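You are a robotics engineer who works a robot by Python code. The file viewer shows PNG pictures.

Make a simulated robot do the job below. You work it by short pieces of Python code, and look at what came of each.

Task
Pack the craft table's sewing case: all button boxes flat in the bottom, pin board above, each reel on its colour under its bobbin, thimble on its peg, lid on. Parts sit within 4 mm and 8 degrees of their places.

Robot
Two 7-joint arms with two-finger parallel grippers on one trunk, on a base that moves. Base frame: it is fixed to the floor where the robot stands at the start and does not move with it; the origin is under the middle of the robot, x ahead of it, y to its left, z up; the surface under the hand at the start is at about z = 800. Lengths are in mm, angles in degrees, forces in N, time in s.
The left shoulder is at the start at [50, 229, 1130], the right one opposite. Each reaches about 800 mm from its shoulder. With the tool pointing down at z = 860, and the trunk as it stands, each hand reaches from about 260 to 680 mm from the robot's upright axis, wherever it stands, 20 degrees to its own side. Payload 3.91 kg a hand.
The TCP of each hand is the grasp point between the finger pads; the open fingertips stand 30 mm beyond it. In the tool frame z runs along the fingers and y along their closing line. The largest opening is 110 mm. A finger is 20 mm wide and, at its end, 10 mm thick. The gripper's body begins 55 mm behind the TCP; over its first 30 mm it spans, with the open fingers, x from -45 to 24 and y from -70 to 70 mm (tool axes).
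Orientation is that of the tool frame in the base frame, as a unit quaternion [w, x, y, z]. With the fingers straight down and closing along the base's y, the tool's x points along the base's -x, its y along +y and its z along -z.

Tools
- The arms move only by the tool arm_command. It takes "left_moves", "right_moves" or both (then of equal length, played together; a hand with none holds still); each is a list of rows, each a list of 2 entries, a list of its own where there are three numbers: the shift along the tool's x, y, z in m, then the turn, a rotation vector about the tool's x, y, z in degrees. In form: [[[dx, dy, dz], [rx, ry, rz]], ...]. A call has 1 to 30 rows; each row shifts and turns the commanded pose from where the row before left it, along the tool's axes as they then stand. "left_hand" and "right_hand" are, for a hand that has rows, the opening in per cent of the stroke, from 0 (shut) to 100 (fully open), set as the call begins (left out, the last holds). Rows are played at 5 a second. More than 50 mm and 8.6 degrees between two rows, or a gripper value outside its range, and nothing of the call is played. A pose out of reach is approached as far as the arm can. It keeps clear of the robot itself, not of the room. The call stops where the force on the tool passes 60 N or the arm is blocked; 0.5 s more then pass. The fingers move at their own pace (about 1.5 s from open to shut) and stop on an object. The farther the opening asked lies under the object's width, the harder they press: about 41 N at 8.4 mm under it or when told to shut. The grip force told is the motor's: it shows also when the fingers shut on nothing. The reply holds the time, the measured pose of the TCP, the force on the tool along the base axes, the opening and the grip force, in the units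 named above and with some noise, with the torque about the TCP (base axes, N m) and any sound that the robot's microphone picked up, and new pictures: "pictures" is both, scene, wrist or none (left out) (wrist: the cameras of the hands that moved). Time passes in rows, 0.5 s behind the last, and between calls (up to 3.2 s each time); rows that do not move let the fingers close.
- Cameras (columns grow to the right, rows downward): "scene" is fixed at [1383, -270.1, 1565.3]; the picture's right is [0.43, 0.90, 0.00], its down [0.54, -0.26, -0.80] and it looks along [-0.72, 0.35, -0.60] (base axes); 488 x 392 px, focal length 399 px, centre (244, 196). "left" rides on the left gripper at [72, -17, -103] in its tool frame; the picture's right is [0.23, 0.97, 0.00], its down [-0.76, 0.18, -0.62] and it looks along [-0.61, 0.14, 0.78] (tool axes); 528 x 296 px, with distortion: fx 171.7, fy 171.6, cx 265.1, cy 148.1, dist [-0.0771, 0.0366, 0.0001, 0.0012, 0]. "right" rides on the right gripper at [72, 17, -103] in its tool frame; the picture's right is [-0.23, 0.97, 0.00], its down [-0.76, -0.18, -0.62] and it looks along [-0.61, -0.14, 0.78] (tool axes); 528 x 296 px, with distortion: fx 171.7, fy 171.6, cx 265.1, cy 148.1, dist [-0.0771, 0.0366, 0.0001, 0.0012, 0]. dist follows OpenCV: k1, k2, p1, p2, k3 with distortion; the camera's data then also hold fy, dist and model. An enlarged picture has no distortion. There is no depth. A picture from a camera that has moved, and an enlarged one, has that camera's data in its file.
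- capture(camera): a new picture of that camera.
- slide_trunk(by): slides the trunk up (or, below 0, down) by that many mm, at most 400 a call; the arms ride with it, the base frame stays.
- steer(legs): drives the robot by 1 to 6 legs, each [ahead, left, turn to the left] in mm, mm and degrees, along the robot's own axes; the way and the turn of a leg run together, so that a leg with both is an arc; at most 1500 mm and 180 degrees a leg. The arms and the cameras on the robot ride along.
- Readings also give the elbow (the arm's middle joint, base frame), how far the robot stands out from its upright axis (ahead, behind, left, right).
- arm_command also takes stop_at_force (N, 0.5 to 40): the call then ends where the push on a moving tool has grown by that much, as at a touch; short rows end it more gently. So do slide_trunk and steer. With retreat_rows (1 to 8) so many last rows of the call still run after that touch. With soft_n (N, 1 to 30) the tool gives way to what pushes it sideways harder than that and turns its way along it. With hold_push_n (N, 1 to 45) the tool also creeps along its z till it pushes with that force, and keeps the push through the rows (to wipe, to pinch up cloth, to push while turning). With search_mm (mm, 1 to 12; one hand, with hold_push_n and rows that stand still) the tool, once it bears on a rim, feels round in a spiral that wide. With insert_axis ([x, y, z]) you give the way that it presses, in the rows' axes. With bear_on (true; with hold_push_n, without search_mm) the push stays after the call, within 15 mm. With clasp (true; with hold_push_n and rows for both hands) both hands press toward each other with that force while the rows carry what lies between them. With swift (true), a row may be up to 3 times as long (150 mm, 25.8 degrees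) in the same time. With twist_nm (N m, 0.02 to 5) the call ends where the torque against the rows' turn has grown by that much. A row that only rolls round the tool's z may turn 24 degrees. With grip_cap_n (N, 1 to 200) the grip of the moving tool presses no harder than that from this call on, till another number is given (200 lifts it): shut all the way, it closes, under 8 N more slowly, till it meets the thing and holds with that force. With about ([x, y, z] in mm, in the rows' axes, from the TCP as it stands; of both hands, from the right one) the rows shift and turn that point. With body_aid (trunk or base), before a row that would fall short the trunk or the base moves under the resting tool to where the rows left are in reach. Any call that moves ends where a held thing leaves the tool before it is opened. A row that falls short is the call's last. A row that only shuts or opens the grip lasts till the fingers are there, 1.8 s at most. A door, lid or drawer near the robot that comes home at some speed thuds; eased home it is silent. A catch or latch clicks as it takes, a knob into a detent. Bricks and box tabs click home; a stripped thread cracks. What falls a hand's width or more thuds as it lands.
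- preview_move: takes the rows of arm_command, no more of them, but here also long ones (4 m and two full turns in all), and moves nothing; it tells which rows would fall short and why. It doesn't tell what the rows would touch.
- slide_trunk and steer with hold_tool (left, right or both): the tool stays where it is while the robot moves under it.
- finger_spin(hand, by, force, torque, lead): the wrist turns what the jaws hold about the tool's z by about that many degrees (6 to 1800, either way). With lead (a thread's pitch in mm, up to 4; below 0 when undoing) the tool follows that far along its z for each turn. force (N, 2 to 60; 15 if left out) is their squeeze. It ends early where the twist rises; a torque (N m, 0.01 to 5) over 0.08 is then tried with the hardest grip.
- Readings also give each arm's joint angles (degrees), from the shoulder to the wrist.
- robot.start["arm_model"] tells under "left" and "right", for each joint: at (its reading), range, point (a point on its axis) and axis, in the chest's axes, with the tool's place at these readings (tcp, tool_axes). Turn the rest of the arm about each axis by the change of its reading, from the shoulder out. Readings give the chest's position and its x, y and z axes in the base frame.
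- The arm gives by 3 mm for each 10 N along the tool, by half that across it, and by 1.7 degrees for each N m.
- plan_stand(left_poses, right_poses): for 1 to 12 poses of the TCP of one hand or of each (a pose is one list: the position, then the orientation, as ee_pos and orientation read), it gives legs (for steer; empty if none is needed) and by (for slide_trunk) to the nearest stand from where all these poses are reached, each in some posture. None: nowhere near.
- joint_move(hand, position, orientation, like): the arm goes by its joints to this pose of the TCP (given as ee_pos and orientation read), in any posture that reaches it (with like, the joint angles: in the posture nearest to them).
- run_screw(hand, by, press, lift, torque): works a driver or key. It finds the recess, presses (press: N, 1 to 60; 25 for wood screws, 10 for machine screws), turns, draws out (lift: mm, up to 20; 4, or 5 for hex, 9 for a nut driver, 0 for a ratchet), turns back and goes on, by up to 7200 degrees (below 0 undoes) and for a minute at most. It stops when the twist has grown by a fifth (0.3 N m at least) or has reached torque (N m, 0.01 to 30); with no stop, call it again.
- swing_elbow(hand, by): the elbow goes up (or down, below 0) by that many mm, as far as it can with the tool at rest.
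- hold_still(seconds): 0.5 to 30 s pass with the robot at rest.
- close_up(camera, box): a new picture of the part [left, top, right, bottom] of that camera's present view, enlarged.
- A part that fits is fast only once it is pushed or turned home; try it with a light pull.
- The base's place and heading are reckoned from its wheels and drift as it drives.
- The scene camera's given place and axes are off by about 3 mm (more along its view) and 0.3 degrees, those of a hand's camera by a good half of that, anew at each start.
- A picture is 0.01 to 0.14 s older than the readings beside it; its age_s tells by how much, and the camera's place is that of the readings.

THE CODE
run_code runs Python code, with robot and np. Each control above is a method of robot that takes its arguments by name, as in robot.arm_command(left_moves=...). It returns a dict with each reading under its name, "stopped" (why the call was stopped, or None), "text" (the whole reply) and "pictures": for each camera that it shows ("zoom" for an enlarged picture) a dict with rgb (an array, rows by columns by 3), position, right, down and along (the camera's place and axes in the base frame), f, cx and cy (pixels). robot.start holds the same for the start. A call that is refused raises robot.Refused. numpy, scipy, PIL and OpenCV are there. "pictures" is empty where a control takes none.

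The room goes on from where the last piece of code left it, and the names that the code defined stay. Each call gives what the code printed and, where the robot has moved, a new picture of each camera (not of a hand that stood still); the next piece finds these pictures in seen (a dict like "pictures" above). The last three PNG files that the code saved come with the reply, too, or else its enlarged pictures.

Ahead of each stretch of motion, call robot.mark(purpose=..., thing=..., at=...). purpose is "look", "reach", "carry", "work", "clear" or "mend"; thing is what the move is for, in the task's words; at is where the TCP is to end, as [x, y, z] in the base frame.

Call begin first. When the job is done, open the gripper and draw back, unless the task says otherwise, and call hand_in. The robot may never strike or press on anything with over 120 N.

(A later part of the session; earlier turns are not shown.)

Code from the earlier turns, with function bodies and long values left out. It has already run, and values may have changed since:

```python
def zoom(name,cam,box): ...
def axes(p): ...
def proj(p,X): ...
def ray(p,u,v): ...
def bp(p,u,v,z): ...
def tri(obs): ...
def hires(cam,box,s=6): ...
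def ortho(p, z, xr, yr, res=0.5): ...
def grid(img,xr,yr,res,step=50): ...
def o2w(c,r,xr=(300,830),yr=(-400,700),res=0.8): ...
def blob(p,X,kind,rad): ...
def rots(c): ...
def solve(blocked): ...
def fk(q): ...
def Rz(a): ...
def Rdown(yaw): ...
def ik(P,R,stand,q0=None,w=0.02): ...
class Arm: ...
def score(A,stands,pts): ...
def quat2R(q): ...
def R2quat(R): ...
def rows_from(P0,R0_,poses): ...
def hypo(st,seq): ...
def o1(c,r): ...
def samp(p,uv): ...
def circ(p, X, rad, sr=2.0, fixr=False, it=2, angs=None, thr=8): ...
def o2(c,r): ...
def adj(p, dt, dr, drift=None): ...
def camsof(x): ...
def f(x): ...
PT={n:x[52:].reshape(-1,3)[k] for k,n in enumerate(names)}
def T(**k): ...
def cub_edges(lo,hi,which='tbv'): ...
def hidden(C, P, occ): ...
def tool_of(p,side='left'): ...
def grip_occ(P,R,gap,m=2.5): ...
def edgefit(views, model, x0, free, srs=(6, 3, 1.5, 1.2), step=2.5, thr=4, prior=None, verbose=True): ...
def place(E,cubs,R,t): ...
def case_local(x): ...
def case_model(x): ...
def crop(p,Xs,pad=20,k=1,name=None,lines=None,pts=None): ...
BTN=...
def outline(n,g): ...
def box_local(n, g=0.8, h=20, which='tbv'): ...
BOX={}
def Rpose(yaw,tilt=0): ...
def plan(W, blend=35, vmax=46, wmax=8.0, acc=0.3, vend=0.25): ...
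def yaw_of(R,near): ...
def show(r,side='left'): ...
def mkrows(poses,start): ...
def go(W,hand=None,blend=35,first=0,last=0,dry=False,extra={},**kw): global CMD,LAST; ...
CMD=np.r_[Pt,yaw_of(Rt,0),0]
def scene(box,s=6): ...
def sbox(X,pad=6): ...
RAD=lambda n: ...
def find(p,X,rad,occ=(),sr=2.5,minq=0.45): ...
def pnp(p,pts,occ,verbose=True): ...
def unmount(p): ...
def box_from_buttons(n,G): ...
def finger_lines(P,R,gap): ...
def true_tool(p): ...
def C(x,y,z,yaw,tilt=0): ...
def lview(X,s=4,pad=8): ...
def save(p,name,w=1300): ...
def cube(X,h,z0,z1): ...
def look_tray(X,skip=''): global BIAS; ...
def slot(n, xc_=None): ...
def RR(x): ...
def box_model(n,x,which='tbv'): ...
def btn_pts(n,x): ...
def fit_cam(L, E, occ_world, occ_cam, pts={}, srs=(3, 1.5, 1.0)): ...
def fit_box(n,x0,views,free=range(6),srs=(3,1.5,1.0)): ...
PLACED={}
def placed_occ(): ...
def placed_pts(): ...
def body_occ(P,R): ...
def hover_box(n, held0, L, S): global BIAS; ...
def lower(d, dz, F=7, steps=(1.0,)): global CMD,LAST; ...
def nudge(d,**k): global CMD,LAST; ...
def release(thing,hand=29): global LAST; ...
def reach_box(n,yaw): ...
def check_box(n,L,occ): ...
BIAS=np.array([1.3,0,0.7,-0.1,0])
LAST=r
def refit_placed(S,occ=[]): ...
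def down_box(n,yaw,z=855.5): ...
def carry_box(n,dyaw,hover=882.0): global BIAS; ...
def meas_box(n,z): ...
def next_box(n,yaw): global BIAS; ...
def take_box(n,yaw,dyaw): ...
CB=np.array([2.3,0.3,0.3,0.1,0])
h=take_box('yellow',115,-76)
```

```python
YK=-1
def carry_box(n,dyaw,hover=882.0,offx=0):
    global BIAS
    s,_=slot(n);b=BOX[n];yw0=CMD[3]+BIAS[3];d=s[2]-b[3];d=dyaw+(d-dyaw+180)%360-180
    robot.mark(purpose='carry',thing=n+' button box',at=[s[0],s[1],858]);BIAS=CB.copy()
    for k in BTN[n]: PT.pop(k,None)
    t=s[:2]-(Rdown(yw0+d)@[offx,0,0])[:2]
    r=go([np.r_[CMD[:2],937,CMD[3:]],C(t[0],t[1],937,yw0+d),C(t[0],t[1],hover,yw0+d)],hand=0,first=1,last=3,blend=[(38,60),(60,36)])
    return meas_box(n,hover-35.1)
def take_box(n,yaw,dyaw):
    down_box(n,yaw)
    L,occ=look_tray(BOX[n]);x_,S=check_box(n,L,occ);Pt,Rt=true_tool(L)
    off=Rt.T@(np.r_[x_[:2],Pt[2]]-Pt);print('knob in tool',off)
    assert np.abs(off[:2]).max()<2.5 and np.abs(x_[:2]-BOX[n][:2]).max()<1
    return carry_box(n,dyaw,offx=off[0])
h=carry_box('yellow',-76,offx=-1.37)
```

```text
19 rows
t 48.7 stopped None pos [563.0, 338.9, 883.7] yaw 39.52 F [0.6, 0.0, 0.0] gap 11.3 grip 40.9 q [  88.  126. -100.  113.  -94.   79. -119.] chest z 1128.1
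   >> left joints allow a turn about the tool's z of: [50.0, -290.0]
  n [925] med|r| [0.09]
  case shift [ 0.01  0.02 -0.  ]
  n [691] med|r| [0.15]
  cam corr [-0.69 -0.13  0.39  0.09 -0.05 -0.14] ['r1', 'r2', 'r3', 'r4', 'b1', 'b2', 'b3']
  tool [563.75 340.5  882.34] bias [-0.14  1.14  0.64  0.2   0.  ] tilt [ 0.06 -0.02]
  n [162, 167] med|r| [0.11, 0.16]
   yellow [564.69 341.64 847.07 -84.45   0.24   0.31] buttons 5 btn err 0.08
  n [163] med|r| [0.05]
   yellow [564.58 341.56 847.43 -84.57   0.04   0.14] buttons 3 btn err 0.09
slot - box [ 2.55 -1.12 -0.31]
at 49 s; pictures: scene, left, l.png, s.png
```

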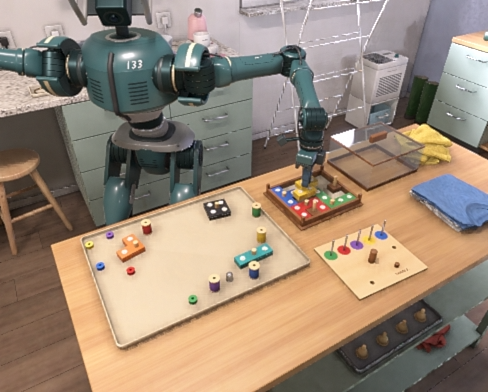

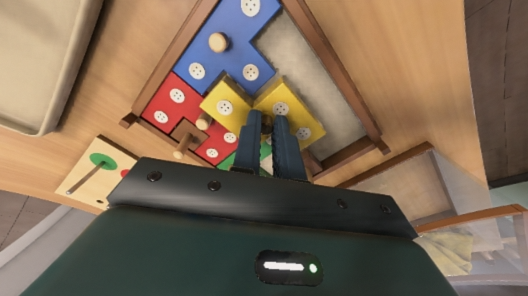

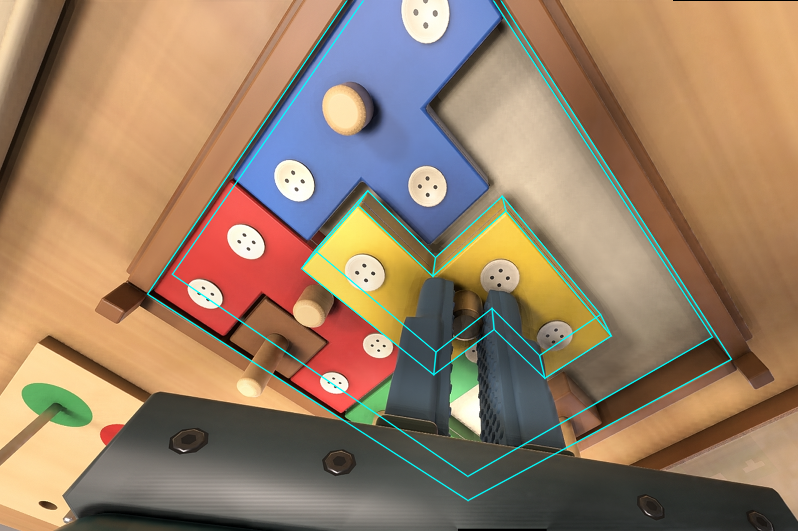

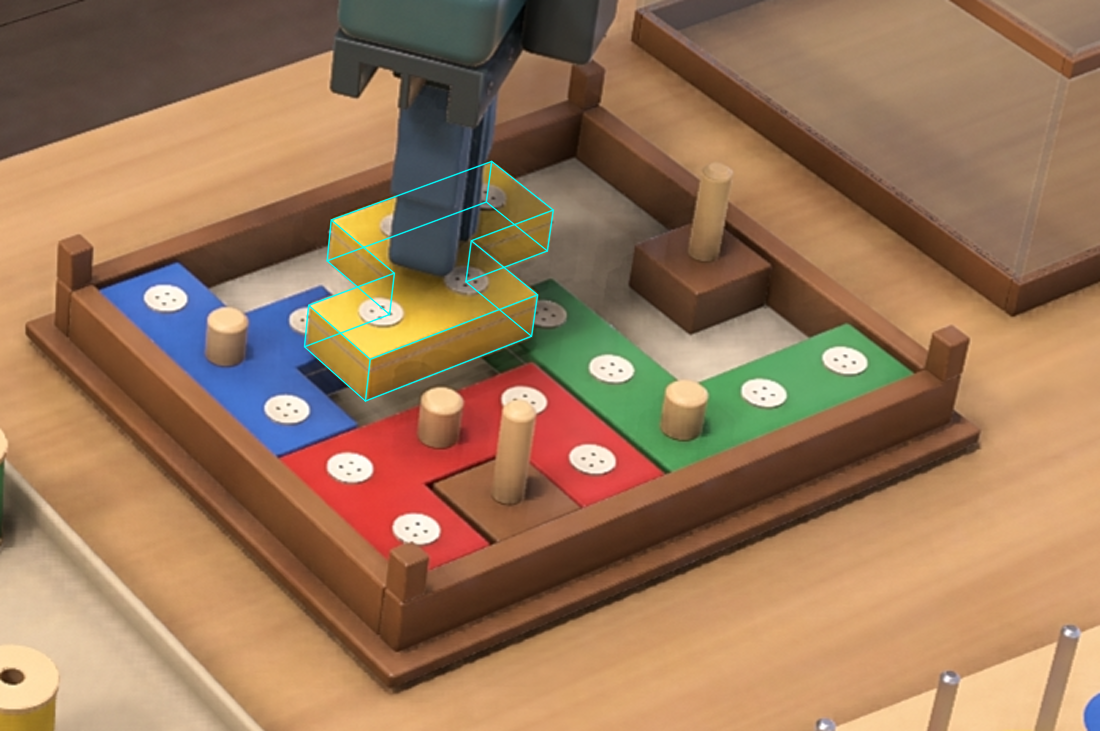

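```python
print(LAST['left_joint angles'],LAST['chest position'],LAST['chest axes'])
r=robot.hold_still(seconds=0.7);LAST=r;show(r);print(r['left_joint angles'],r['chest position'],r['chest axes'])
h=meas_box('yellow',847)
```

```text
[87.9, 125.5, -99.6, 113.2, -93.5, 79.0, -118.9] [104.0, -44.5, 1128.1] [[0.8326, -0.5538, 0.0], [0.5538, 0.8326, -0.0001], [0.0, 0.0, 1.0]]
t 49.4 stopped None pos [563.0, 338.9, 883.8] yaw 39.62 F [-0.5, 0.3, -0.6] gap 11.3 grip 41.0 q [  88.  126. -100.  113.  -94.   79. -119.] chest z 1128.1
[87.9, 125.5, -99.6, 113.2, -93.5, 79.0, -118.9] [103.9, -44.5, 1128.1] [[0.8326, -0.5538, 0.0], [0.5538, 0.8326, 0.0], [0.0, 0.0, 1.0]]
  n [926] med|r| [0.09]
  case shift [0.02 0.02 0.  ]
  n [691] med|r| [0.14]
  cam corr [-0.63 -0.05  0.5   0.08 -0.05 -0.15] ['r1', 'r2', 'r3', 'r4', 'b1', 'b2', 'b3']
  tool [563.76 340.44 882.43] bias [-0.12  1.08  0.73  0.23  0.  ] tilt [ 0.07 -0.02]
  n [162, 167] med|r| [0.11, 0.17]
   yellow [564.7  341.59 847.19 -84.41   0.23   0.29] buttons 5 btn err 0.06
  n [163] med|r| [0.05]
   yellow [564.6  341.5  847.51 -84.54   0.03   0.15] buttons 3 btn err 0.1
slot - box [ 2.55 -1.07 -0.34]
at 49 s; pictures: scene, l.png, s.png
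```

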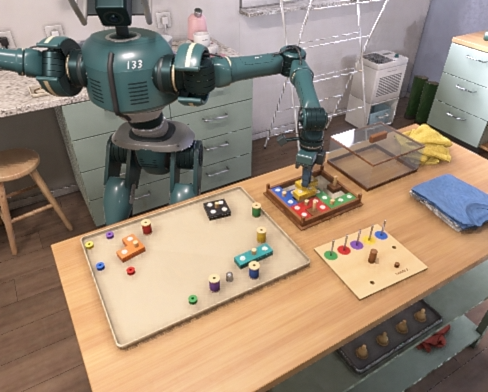

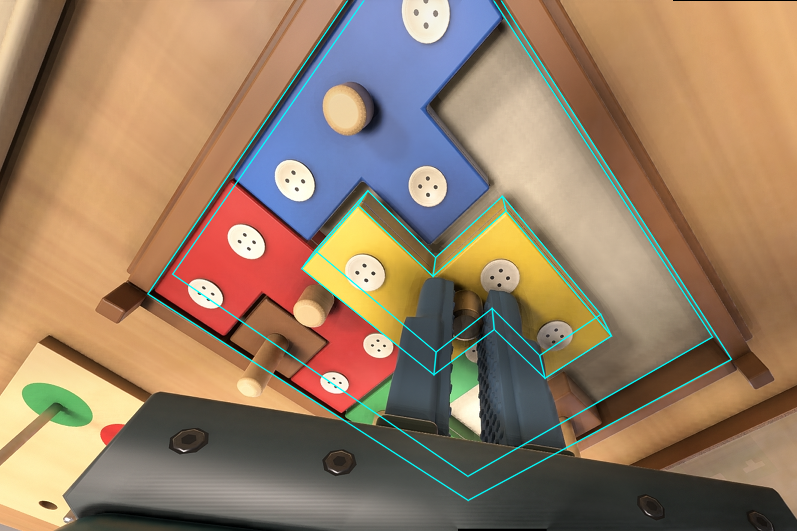

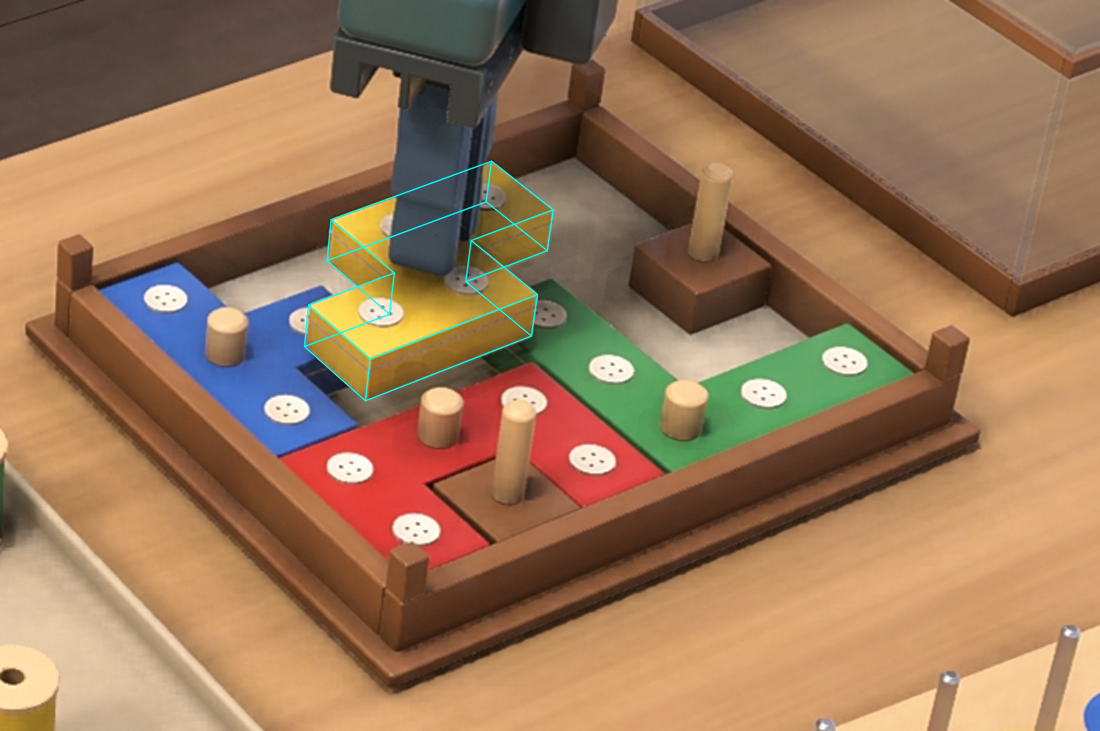

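```python
def step(d,n=2,last=1):
    global CMD,LAST
    poses=[CMD+np.array(d)*(i+1)/n for i in range(n)]
    r=robot.arm_command(left_moves=mkrows(poses,CMD)+[[[0,0,0],[0,0,0]]]*last);LAST=r;CMD=poses[-1];show(r);print(r['left_joint angles']);return r
step([2.0,-1.1,-4.6,-0.25,0])
h=meas_box('yellow',842.7)
```

```text
t 50.2 stopped None pos [566.8, 337.7, 879.6] yaw 39.15 F [0.8, -0.2, -1.0] gap 11.3 grip 40.5 q [  88.  125. -100.  113.  -94.   78. -119.] chest z 1128.1
   >> left joints allow a turn about the tool's z of: [50.0, -290.0]
[87.8, 124.6, -100.4, 112.6, -93.6, 78.2, -119.0]
  n [918] med|r| [0.09]
  case shift [0.01 0.02 0.  ]
  n [691] med|r| [0.14]
  cam corr [ 0.38 -0.72  0.99 -0.01 -0.01 -0.25] ['r1', 'r3', 'r4', 'b1', 'b2', 'b3']
  tool [566.81 339.06 877.91] bias [0.92 0.8  0.81 0.12 0.  ] tilt [ 0. -0.]
  n [163, 166] med|r| [0.1, 0.16]
   yellow [567.73 340.21 842.59 -84.82   0.26   0.37] buttons 5 btn err 0.12
  n [163] med|r| [0.05]
   yellow [567.61 340.12 843.   -84.89   0.06   0.19] buttons 3 btn err 0.1
slot - box [-0.48  0.31  0.07]
at 50 s; pictures: scene, left, l.png, s.png
```

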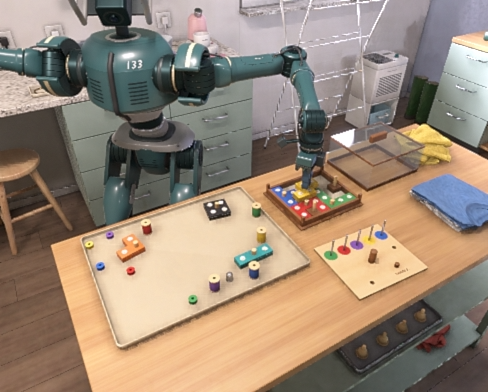

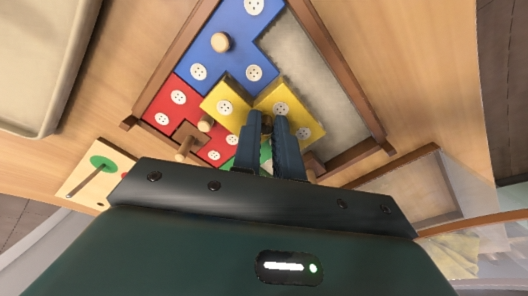

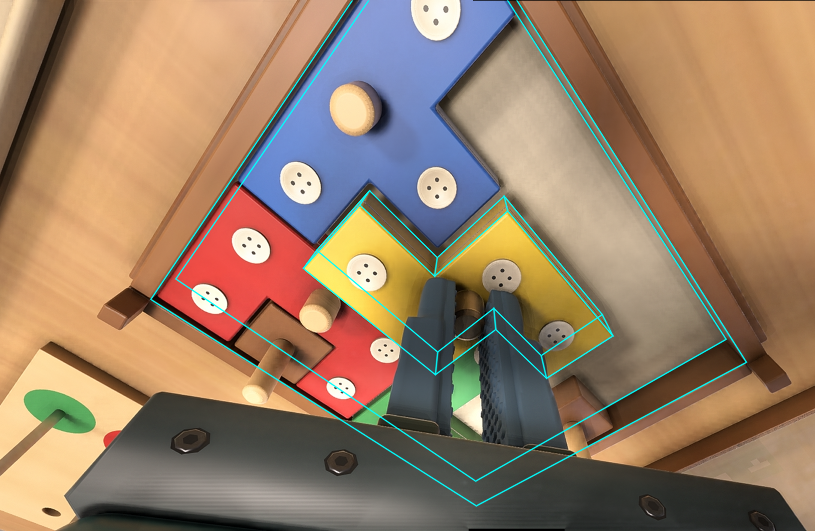

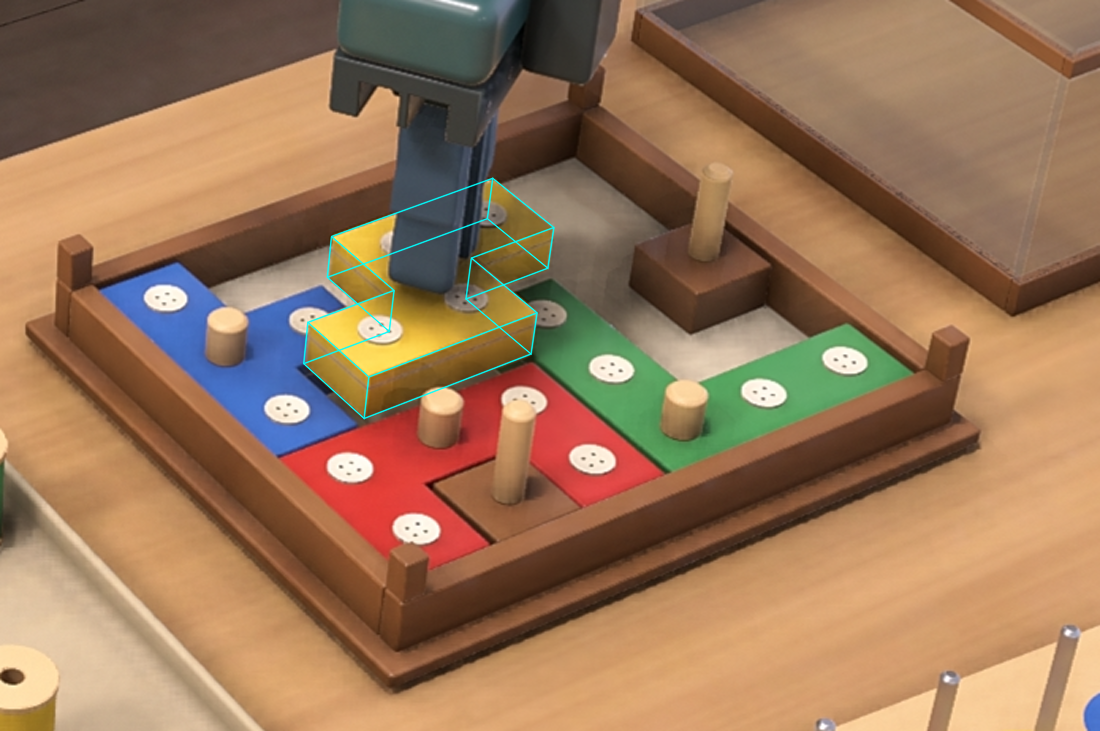

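```python
r=lower([-0.5,0.2,0],842.8-823.6+0.9)
h=meas_box('yellow',823.6)
```

```text
t 51.8 stopped None pos [565.5, 336.4, 858.8] yaw 39.15 F [-0.9, 0.9, 2.7] gap 11.3 grip 40.2 q [  88.  124. -103.  112.  -95.   75. -119.] chest z 1126.0
   >> left joints allow a turn about the tool's z of: [50.0, -290.0]
  n [893] med|r| [0.09]
  case shift [ 0.02  0.03 -0.01]
  n [617] med|r| [0.12]
  cam corr [-0.79 -0.99  1.03  0.15  0.01 -0.21] ['r3', 'r4', 'b1', 'b2', 'b3']
  tool [566.54 338.2  858.76] bias [ 1.15 -0.25  1.76 -0.    0.  ] tilt [ 0.02 -0.02]
  n [132, 125] med|r| [0.09, 0.17]
   yellow [567.51 339.4  823.46 -84.97   0.22  -0.07] buttons 5 btn err 0.14
  n [132] med|r| [0.06]
   yellow [567.44 339.37 823.65 -85.02   0.1   -0.19] buttons 3 btn err 0.04
slot - box [-0.26  1.12  0.21]
at 52 s; pictures: scene, left, l.png, s.png
```

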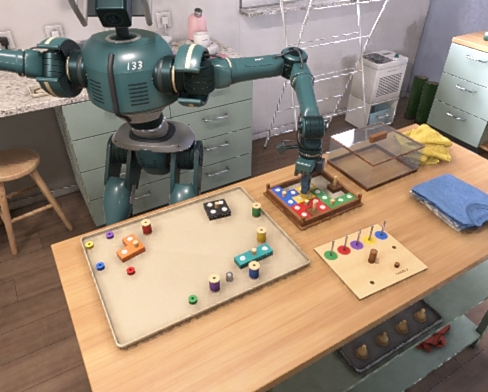

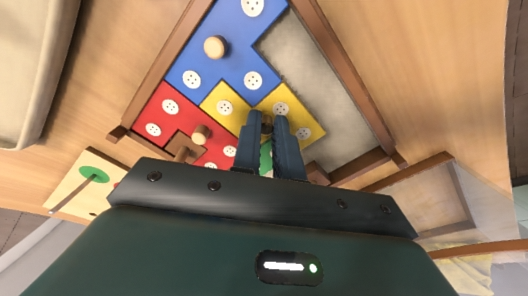

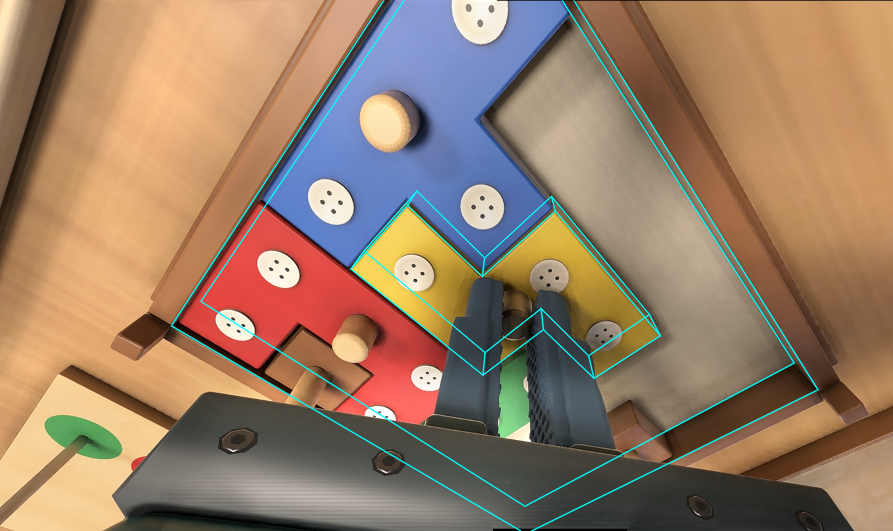

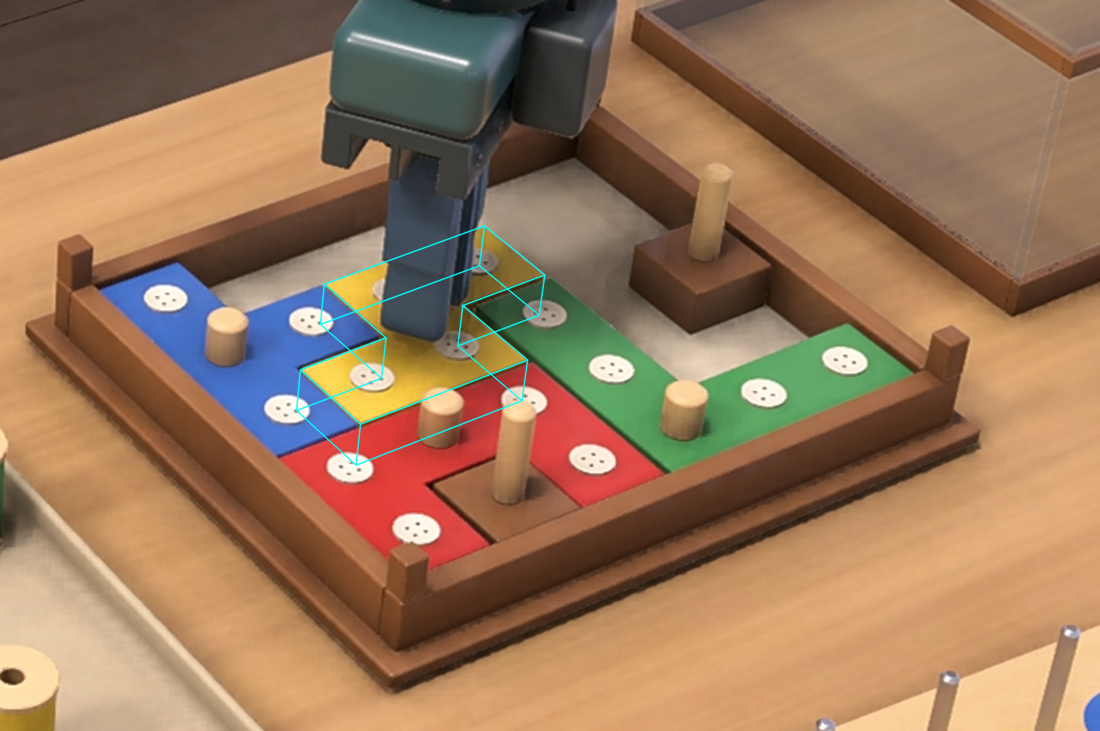

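```python
PLACED['yellow']=np.r_[h[:2],823.6,h[3],0,0]
release('yellow button box')
TB=np.array([2.8,-1.0,0.5,0.1,0])
x_=next_box('orange',135)
```

```text
released, gap 31.5 [0.2, 0.1, 0.3] None
17 rows
t 56.4 stopped None pos [580.5, -191.8, 874.0] yaw 135.18 F [1.0, 0.1, 0.8] gap 31.5 grip 0.1 q [ 85.  35. -94.  96. -95.  84.  49.] chest z 1122.0
   >> left joints allow a turn about the tool's z of: [220.0, -120.0]
 pnp ['o2', 'Byellow', 'Bpurple', 'Bred', 'Bblue'] [-0.36 -0.87  0.61 -0.07  0.16 -0.06] rms mm 0.06
 tool [ 581.26 -190.85  873.51] bias [ 3.97 -2.05  1.01  0.26  0.  ] tilt [0.16 0.  ]
  n [116, 99] med|r| [0.05, 0.09]
   orange [ 580.02 -189.82  820.5    15.9     0.      0.  ] buttons 2 btn err 0.07
  moved by [-0.08 -0.02  0.    0.02]
  n [111] med|r| [0.05]
   green [650.12 382.25 823.5    5.14   0.     0.  ] buttons 4 btn err 0.06
     change [-0.03 -0.    0.   -0.03] off slot [ 1.05 -0.05 -0.11]
  n [105] med|r| [0.08]
   red [621.4  310.52 823.6  185.     0.     0.  ] buttons 3 btn err 0.21
     change [-0.02  0.17  0.   -0.15] off slot [ 0.07 -0.71 -0.25]
  n [78] med|r| [0.14]
   blue [556.81 270.4  823.6    5.22   0.     0.  ] buttons 3 btn err 0.12
     change [ 0.01  0.15  0.   -0.03] off slot [ 0.31 -0.61 -0.03]
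  n [113] med|r| [0.09]
   yellow [567.78 339.29 823.6  -85.09   0.     0.  ] buttons 4 btn err 0.08
     change [ 0.27 -0.11  0.   -0.12] off slot [ 0.53 -1.23 -0.34]
at 56 s; pictures: scene, left, l.png, s.png
```

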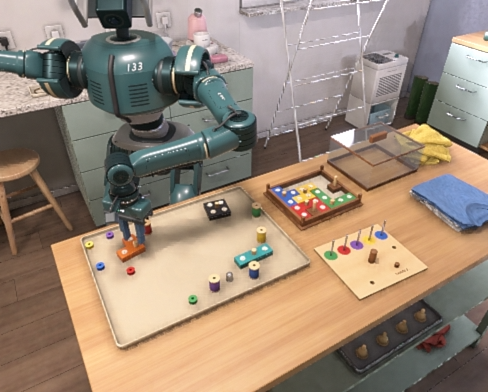

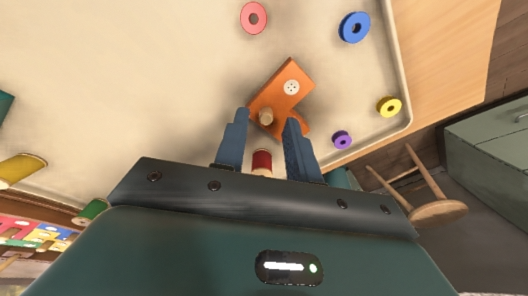

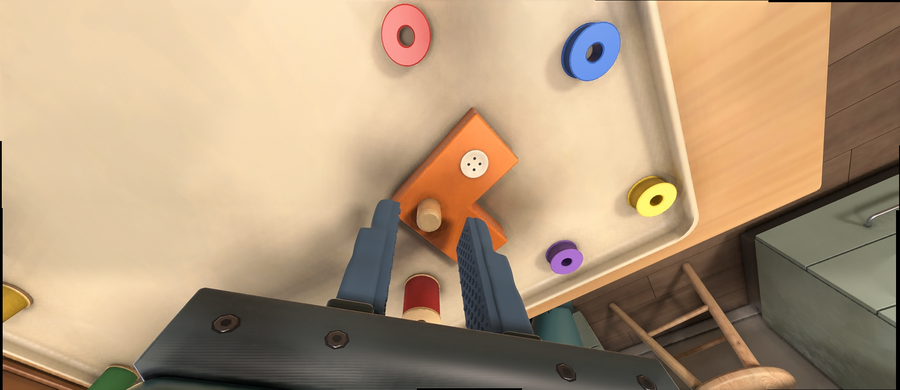

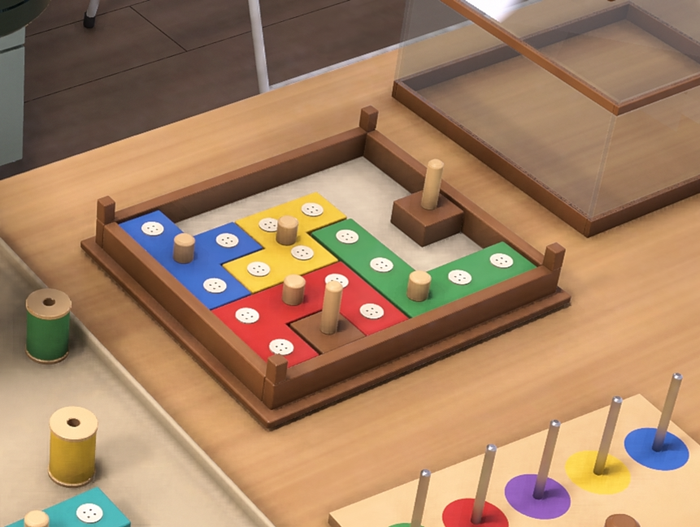

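```python
PLACED['yellow'][:2]=[567.7,339.3]
BIAS=np.array([3.5,-1.6,1.0,0.2,0]);CB=np.array([1.3,0.7,0.6,0.15,0])
h=take_box('orange',135,-101)
```

```text
4 rows
t 57.4 stopped None pos [579.5, -188.5, 856.6] yaw 135.18 F [-1.2, 0.3, 0.0] gap 31.5 grip 0.1 q [ 83.  35. -94.  95. -97.  82.  49.] chest z 1122.0
   >> left joints allow a turn about the tool's z of: [220.0, -120.0]
 pnp ['o2', 'Byellow', 'Bpurple', 'Bred', 'Bblue'] [ 0.17 -0.97  0.92  0.04  0.13 -0.05] rms mm 0.04
 tool [ 580.74 -188.86  855.9 ] bias [ 4.15 -0.66  1.4   0.23  0.  ] tilt [0.21 0.08]
  n [100, 71] med|r| [0.06, 0.08]
   orange [ 580.07 -189.81  820.5    15.87    0.      0.  ] buttons 1 btn err 0.04
  moved by [-0.03 -0.01  0.   -0.02]
knob in tool [ 0.19  1.15 -0.  ]
23 rows
t 62.9 stopped None pos [611.2, 411.4, 884.0] yaw 34.19 F [-0.2, 0.5, 0.3] gap 11.5 grip 40.6 q [  89.  120.  -98.   93.  -90.   81. -139.] chest z 1118.4
   >> left joints allow a turn about the tool's z of: [30.0, -310.0]
  n [830] med|r| [0.09]
  case shift [-0.02  0.01 -0.  ]
  n [394] med|r| [0.18]
  cam corr [-1.55  0.2   0.21 -0.14  0.06 -0.19] ['g1', 'g2', 'r1', 'r2', 'r4', 'y1', 'y3', 'Dgreen']
  tool [612.33 412.78 882.62] bias [1.51 0.21 1.22 0.02 0.  ] tilt [0.14 0.01]
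  n [117, 136] med|r| [0.09, 0.22]
   orange [612.08 413.07 847.5  275.18  -0.03  -0.27] buttons 3 btn err 0.25
  n [117] med|r| [0.03]
   orange [612.02 412.9  847.75 275.21   0.26   0.08] buttons 1 btn err 0.07
slot - box [-0.11  0.09  0.06]
at 63 s; pictures: scene, left, l.png, s.png
```

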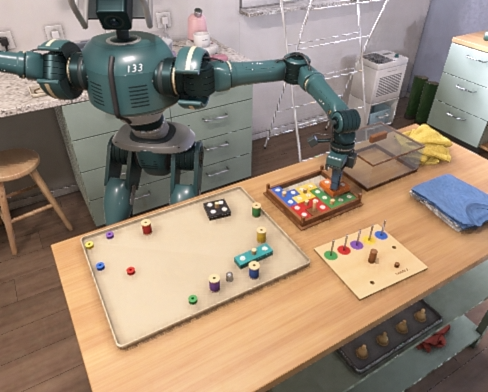

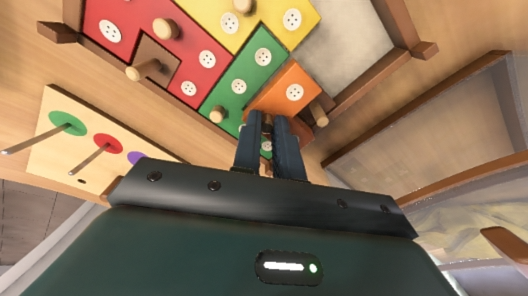

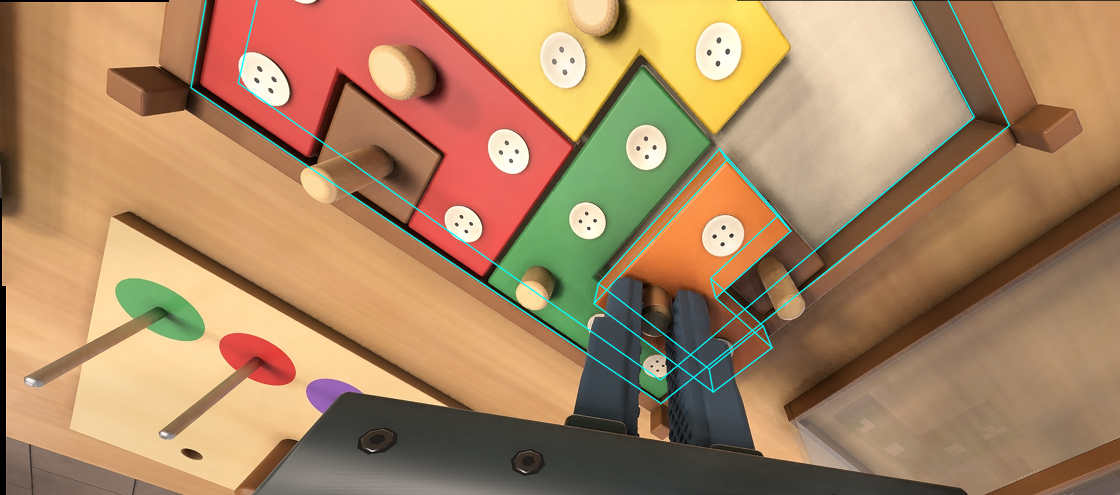

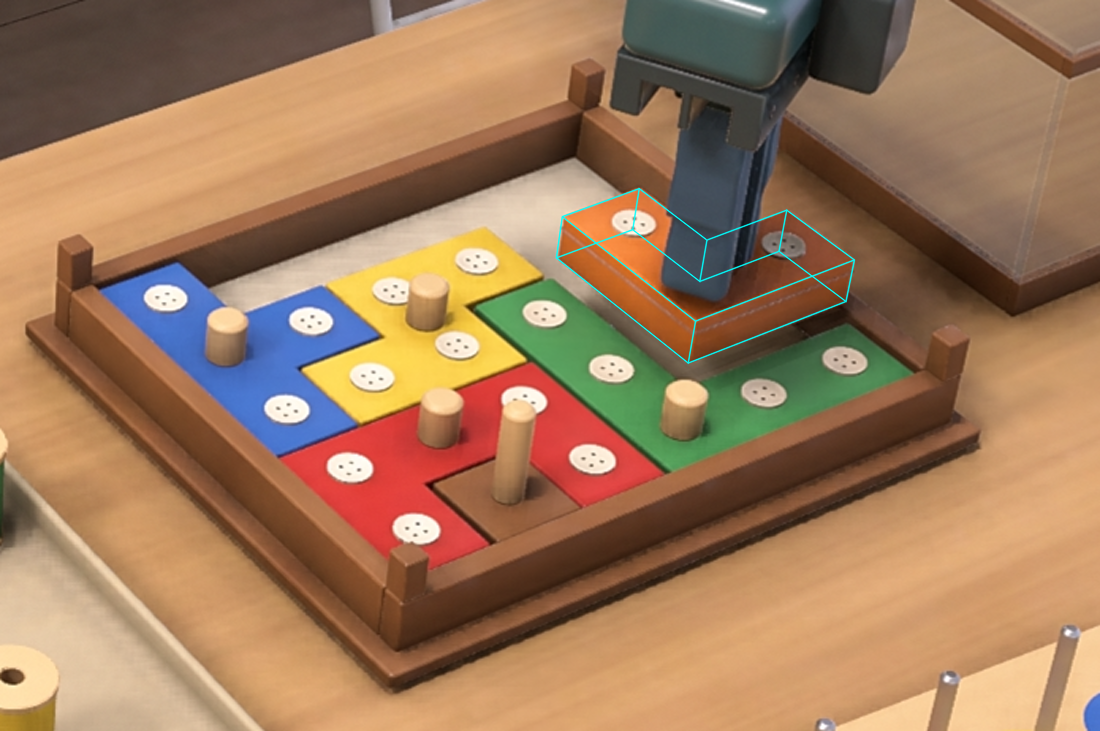

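```python
r=lower([0.2,0.5,0],24.9)
h=meas_box('orange',823.6)
```

```text
t 64.8 stopped None pos [611.9, 413.1, 859.0] yaw 34.30 F [-0.7, 0.3, 2.4] gap 11.5 grip 40.8 q [  89.  118. -102.   91.  -90.   77. -139.] chest z 1118.5
   >> left joints allow a turn about the tool's z of: [30.0, -310.0]
  n [790] med|r| [0.1]
  case shift [-0.02  0.    0.  ]
  n [384] med|r| [0.14]
  cam corr [-0.89  0.15  1.22 -0.2   0.03 -0.11] ['g1', 'g2', 'r1', 'r2', 'r4', 'y1', 'y3', 'Dgreen']
  tool [612.36 413.53 858.6 ] bias [1.33 0.46 2.1  0.04 0.  ] tilt [ 0.08 -0.06]
  n [99, 107] med|r| [0.1, 0.14]
   orange [612.06 413.86 823.32 275.16   0.42   0.11] buttons 3 btn err 0.17
  n [89] med|r| [0.05]
   orange [612.02 413.73 823.51 275.23   0.26   0.19] buttons 1 btn err 0.08
slot - box [-0.08 -0.7   0.09]
at 65 s; pictures: scene, left, l.png, s.png
```

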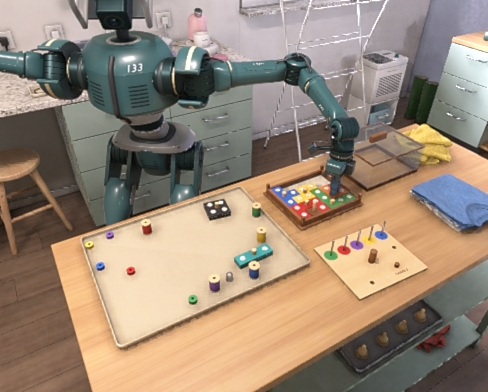

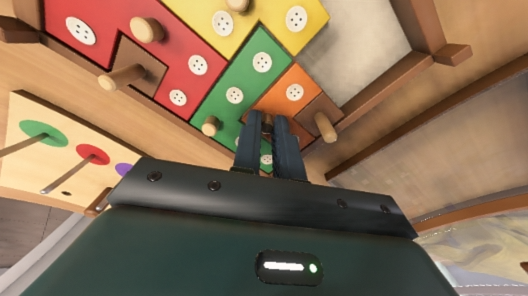

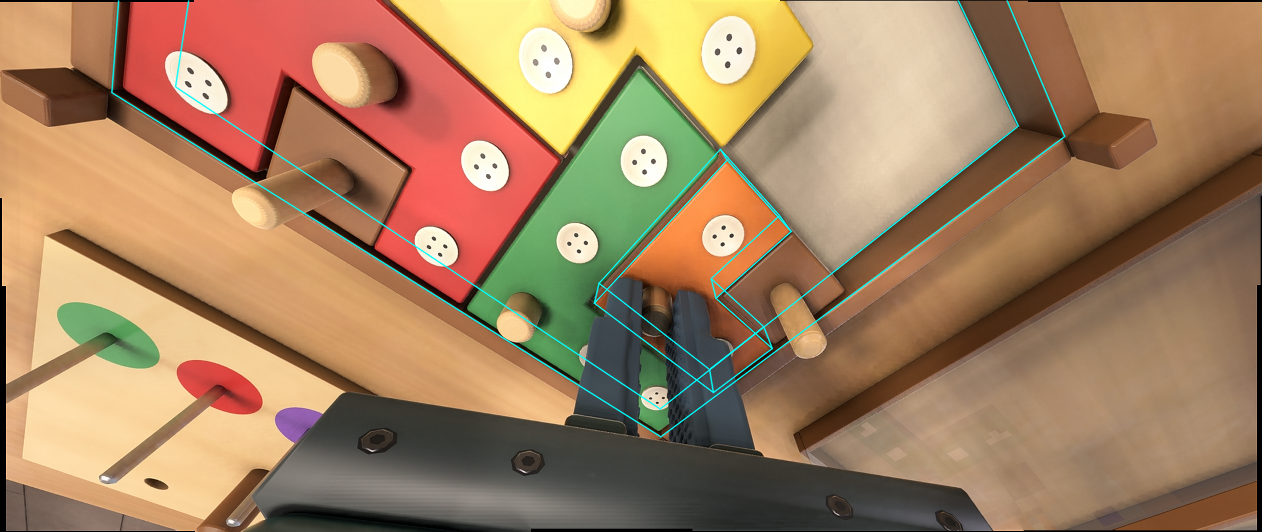

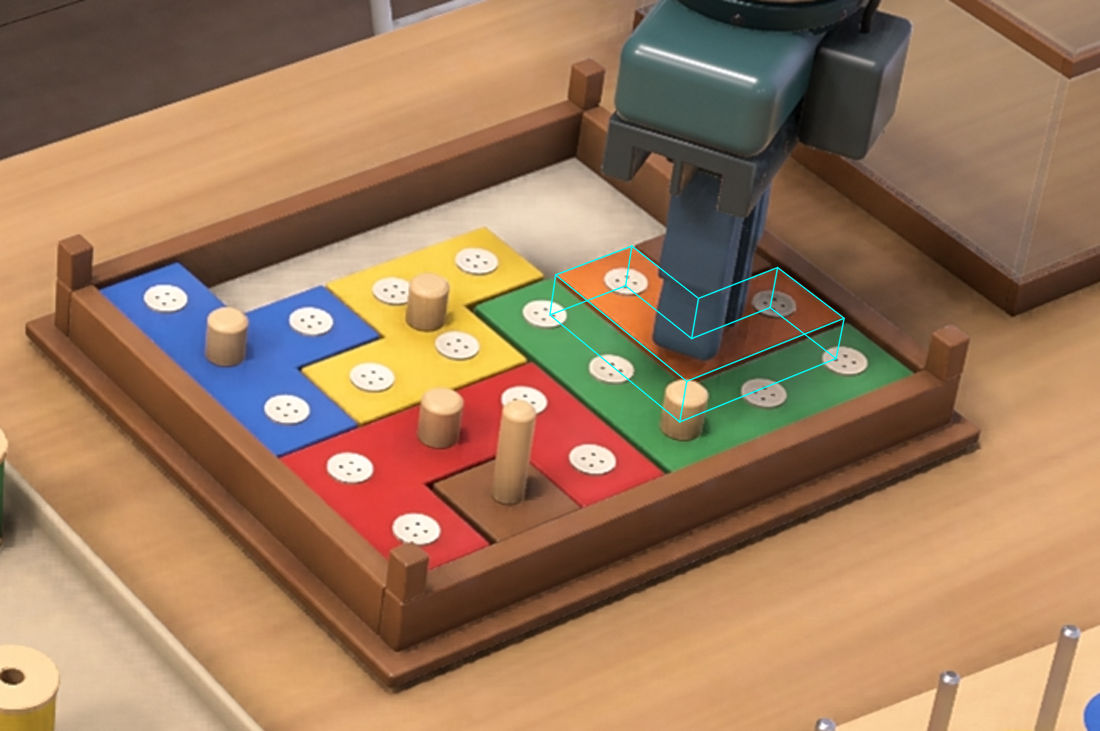

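```python
PLACED['orange']=np.r_[h[:2],823.6,h[3],0,0]
release('orange button box')
TB=np.array([2.0,-0.6,1.0,0.1,0])
x_=next_box('black',40)
```

```text
released, gap 31.5 [0.1, 0.2, -0.1] None
13 rows
t 68.7 stopped None pos [519.1, 63.7, 873.8] yaw 40.13 F [0.1, 0.0, -0.1] gap 31.5 grip 0.2 q [  76.   87.  -90.  137. -101.   81.  -55.] chest z 1124.7
   >> left joints allow a turn about the tool's z of: [110.0, -220.0]
 pnp ['k1', 'k4'] [-0.69 -0.35  0.61  0.02 -0.01 -0.03] rms mm 0.01
 tool [518.28  64.35 873.6 ] bias [ 2.54 -0.96  1.6   0.17  0.  ] tilt [-0.07  0.15]
  n [133, 147] med|r| [0.08, 0.07]
   black [517.7   64.68 820.5   -4.82   0.     0.  ] buttons 5 btn err 0.12
  moved by [-0.05 -0.03  0.   -0.01]
  n [111] med|r| [0.16]
   green [650.05 382.28 823.5    5.13   0.     0.  ] buttons 4 btn err 0.11
     change [-0.1   0.03  0.   -0.04] off slot [ 0.98 -0.02 -0.12]
  n [105] med|r| [0.08]
   red [621.41 310.51 823.6  185.     0.     0.  ] buttons 3 btn err 0.2
     change [-0.01  0.16  0.   -0.15] off slot [ 0.08 -0.71 -0.25]
  n [78] med|r| [0.16]
   blue [556.79 270.42 823.6    5.24   0.     0.  ] buttons 3 btn err 0.14
     change [-0.01  0.17  0.   -0.01] off slot [ 0.3 -0.6 -0. ]
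  n [113] med|r| [0.08]
   yellow [567.78 339.27 823.6  -85.09   0.     0.  ] buttons 4 btn err 0.1
     change [ 0.08 -0.03  0.   -0.12] off slot [ 0.53 -1.25 -0.33]
  n [92] med|r| [0.09]
   orange [612.32 413.78 823.6  275.18   0.     0.  ] buttons 2 btn err 0.05
     change [ 0.27 -0.08  0.    0.02] off slot [ 0.35  0.62 -0.07]
at 69 s; pictures: scene, left, l.png, s.png
```

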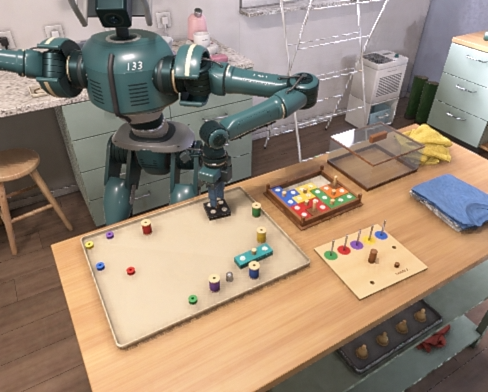

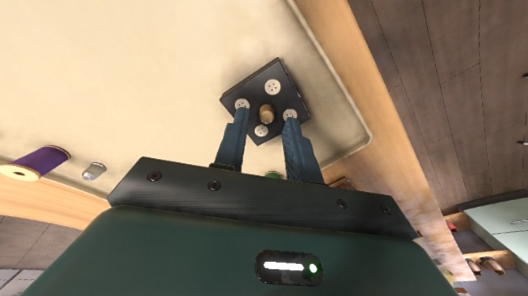

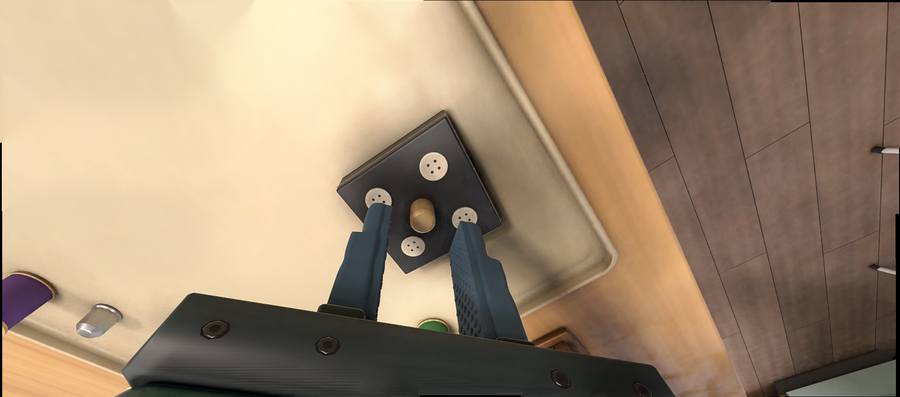

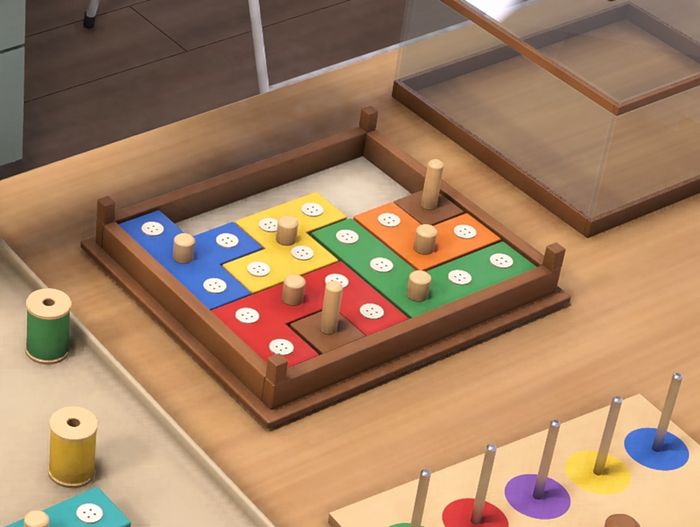

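```python
PLACED['orange'][:2]=[612.25,413.8]
BIAS=np.array([2.5,-0.8,1.5,0.15,0])
h=take_box('black',40,10)
```

```text
4 rows
t 69.8 stopped None pos [518.5, 64.3, 856.3] yaw 39.99 F [0.2, -0.2, 0.3] gap 31.5 grip 0.1 q [  73.   86.  -92.  136. -104.   78.  -55.] chest z 1124.7
   >> left joints allow a turn about the tool's z of: [110.0, -220.0]
 pnp ['k1', 'k4'] [-0.81 -0.92  0.36  0.03  0.03 -0.08] rms mm 0.02
 tool [518.17  64.2  855.71] bias [ 2.92 -1.31  1.71  0.09  0.  ] tilt [-0.06  0.21]
  n [129, 142] med|r| [0.09, 0.07]
   black [517.69  64.68 820.5   -4.88   0.     0.  ] buttons 3 btn err 0.09
  moved by [-0.05 -0.03  0.   -0.07]
knob in tool [0.05 0.67 0.  ]
18 rows
t 74.0 stopped None pos [523.4, 421.9, 882.8] yaw 49.54 F [1.1, -0.2, 0.1] gap 11.4 grip 41.0 q [  87.  135. -100.  106.  -92.   78. -125.] chest z 1130.4
   >> left joints allow a turn about the tool's z of: [40.0, -300.0]
  n [850] med|r| [0.09]
  case shift [ 0.01  0.02 -0.01]
  n [303] med|r| [0.21]
  cam corr [-0.97 -0.6   1.86 -0.17 -0.02 -0.18] ['g1', 'g2', 'g3', 'r1', 'r2', 'r3', 'r4', 'y1', 'y2', 'y3', 'y4', 'o1', 'o2', 'Dred']
  tool [525.14 422.68 882.38] bias [ 0.94  1.    0.98 -0.12  0.  ] tilt [0.04 0.19]
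  n [125, 138] med|r| [0.15, 0.13]
   black [524.81 423.01 846.97   4.92  -0.13  -0.28] buttons 5 btn err 0.18
  n [126] med|r| [0.04]
   black [524.8  422.89 847.25   4.94  -0.01   0.35] buttons 2 btn err 0.05
slot - box [ 0.65 -0.66  0.32]
at 74 s; pictures: scene, left, l.png, s.png
```

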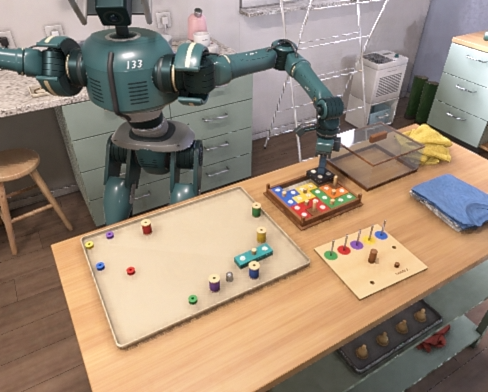

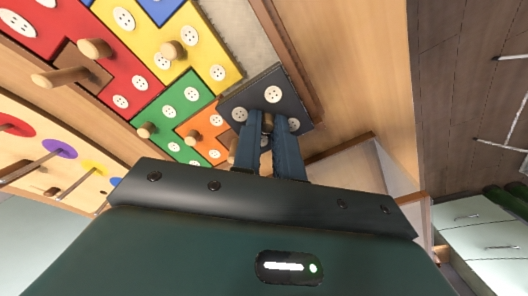

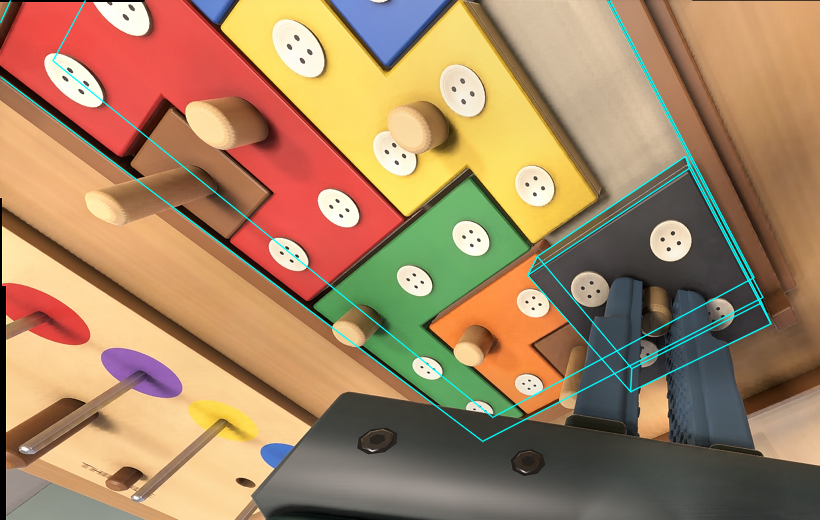

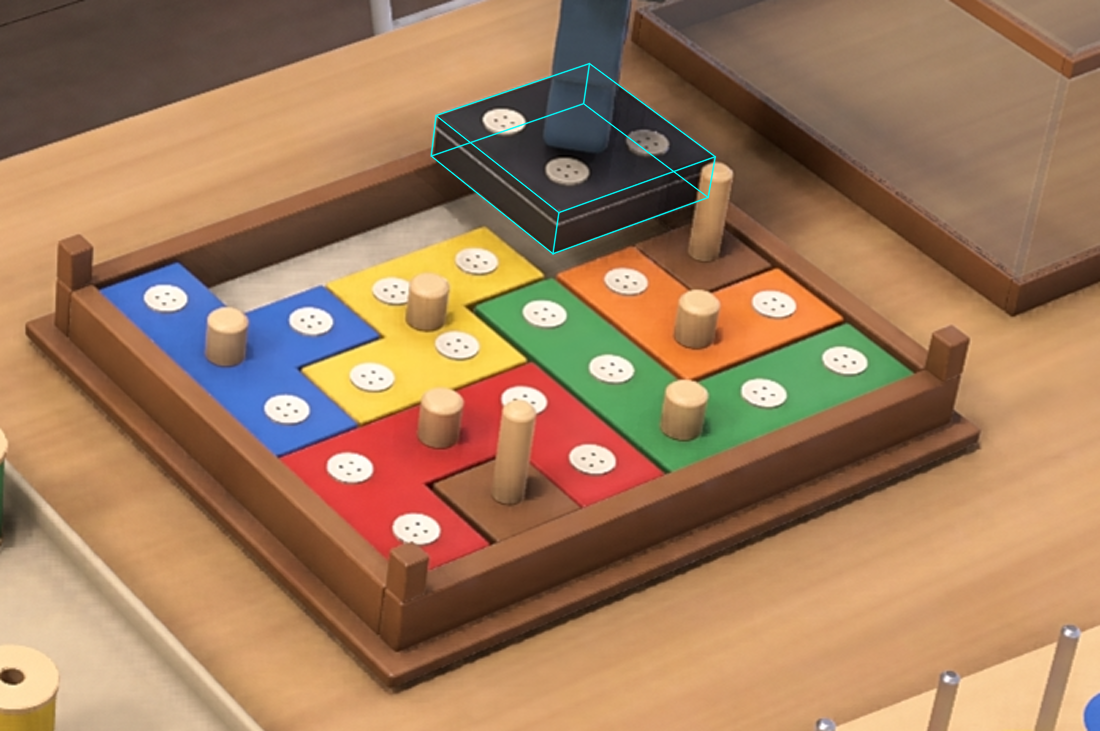

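```python
r=lower([0.45,-0.2,0.25],847.1-823.6+0.9)
h=meas_box('black',823.6)
```

```text
t 75.8 stopped None pos [524.7, 421.0, 860.5] yaw 50.16 F [-0.1, 0.0, 2.8] gap 11.4 grip 41.7 q [  88.  134. -104.  105.  -93.   74. -124.] chest z 1130.4
   >> left joints allow a turn about the tool's z of: [40.0, -300.0]
  n [909] med|r| [0.09]
  case shift [ 0.01  0.03 -0.  ]
  n [275] med|r| [0.18]
  cam corr [-0.86 -1.47  0.89 -0.06 -0.05 -0.18] ['g1', 'g2', 'r1', 'r2', 'y1', 'y2', 'y3', 'y4', 'o2', 'Dpurple']
  tool [526.37 421.9  858.77] bias [1.72 0.41 1.77 0.18 0.  ] tilt [0.03 0.21]
  n [125, 117] med|r| [0.19, 0.23]
   black [526.05 422.29 823.49   5.64   0.15   0.68] buttons 5 btn err 0.21
  n [125] med|r| [0.05]
   black [525.96 422.38 824.01   5.51  -0.29  -2.5 ] buttons 1 btn err 0.21
slot - box [-0.58  0.06 -0.39]
at 76 s; pictures: scene, left, l.png, s.png
```

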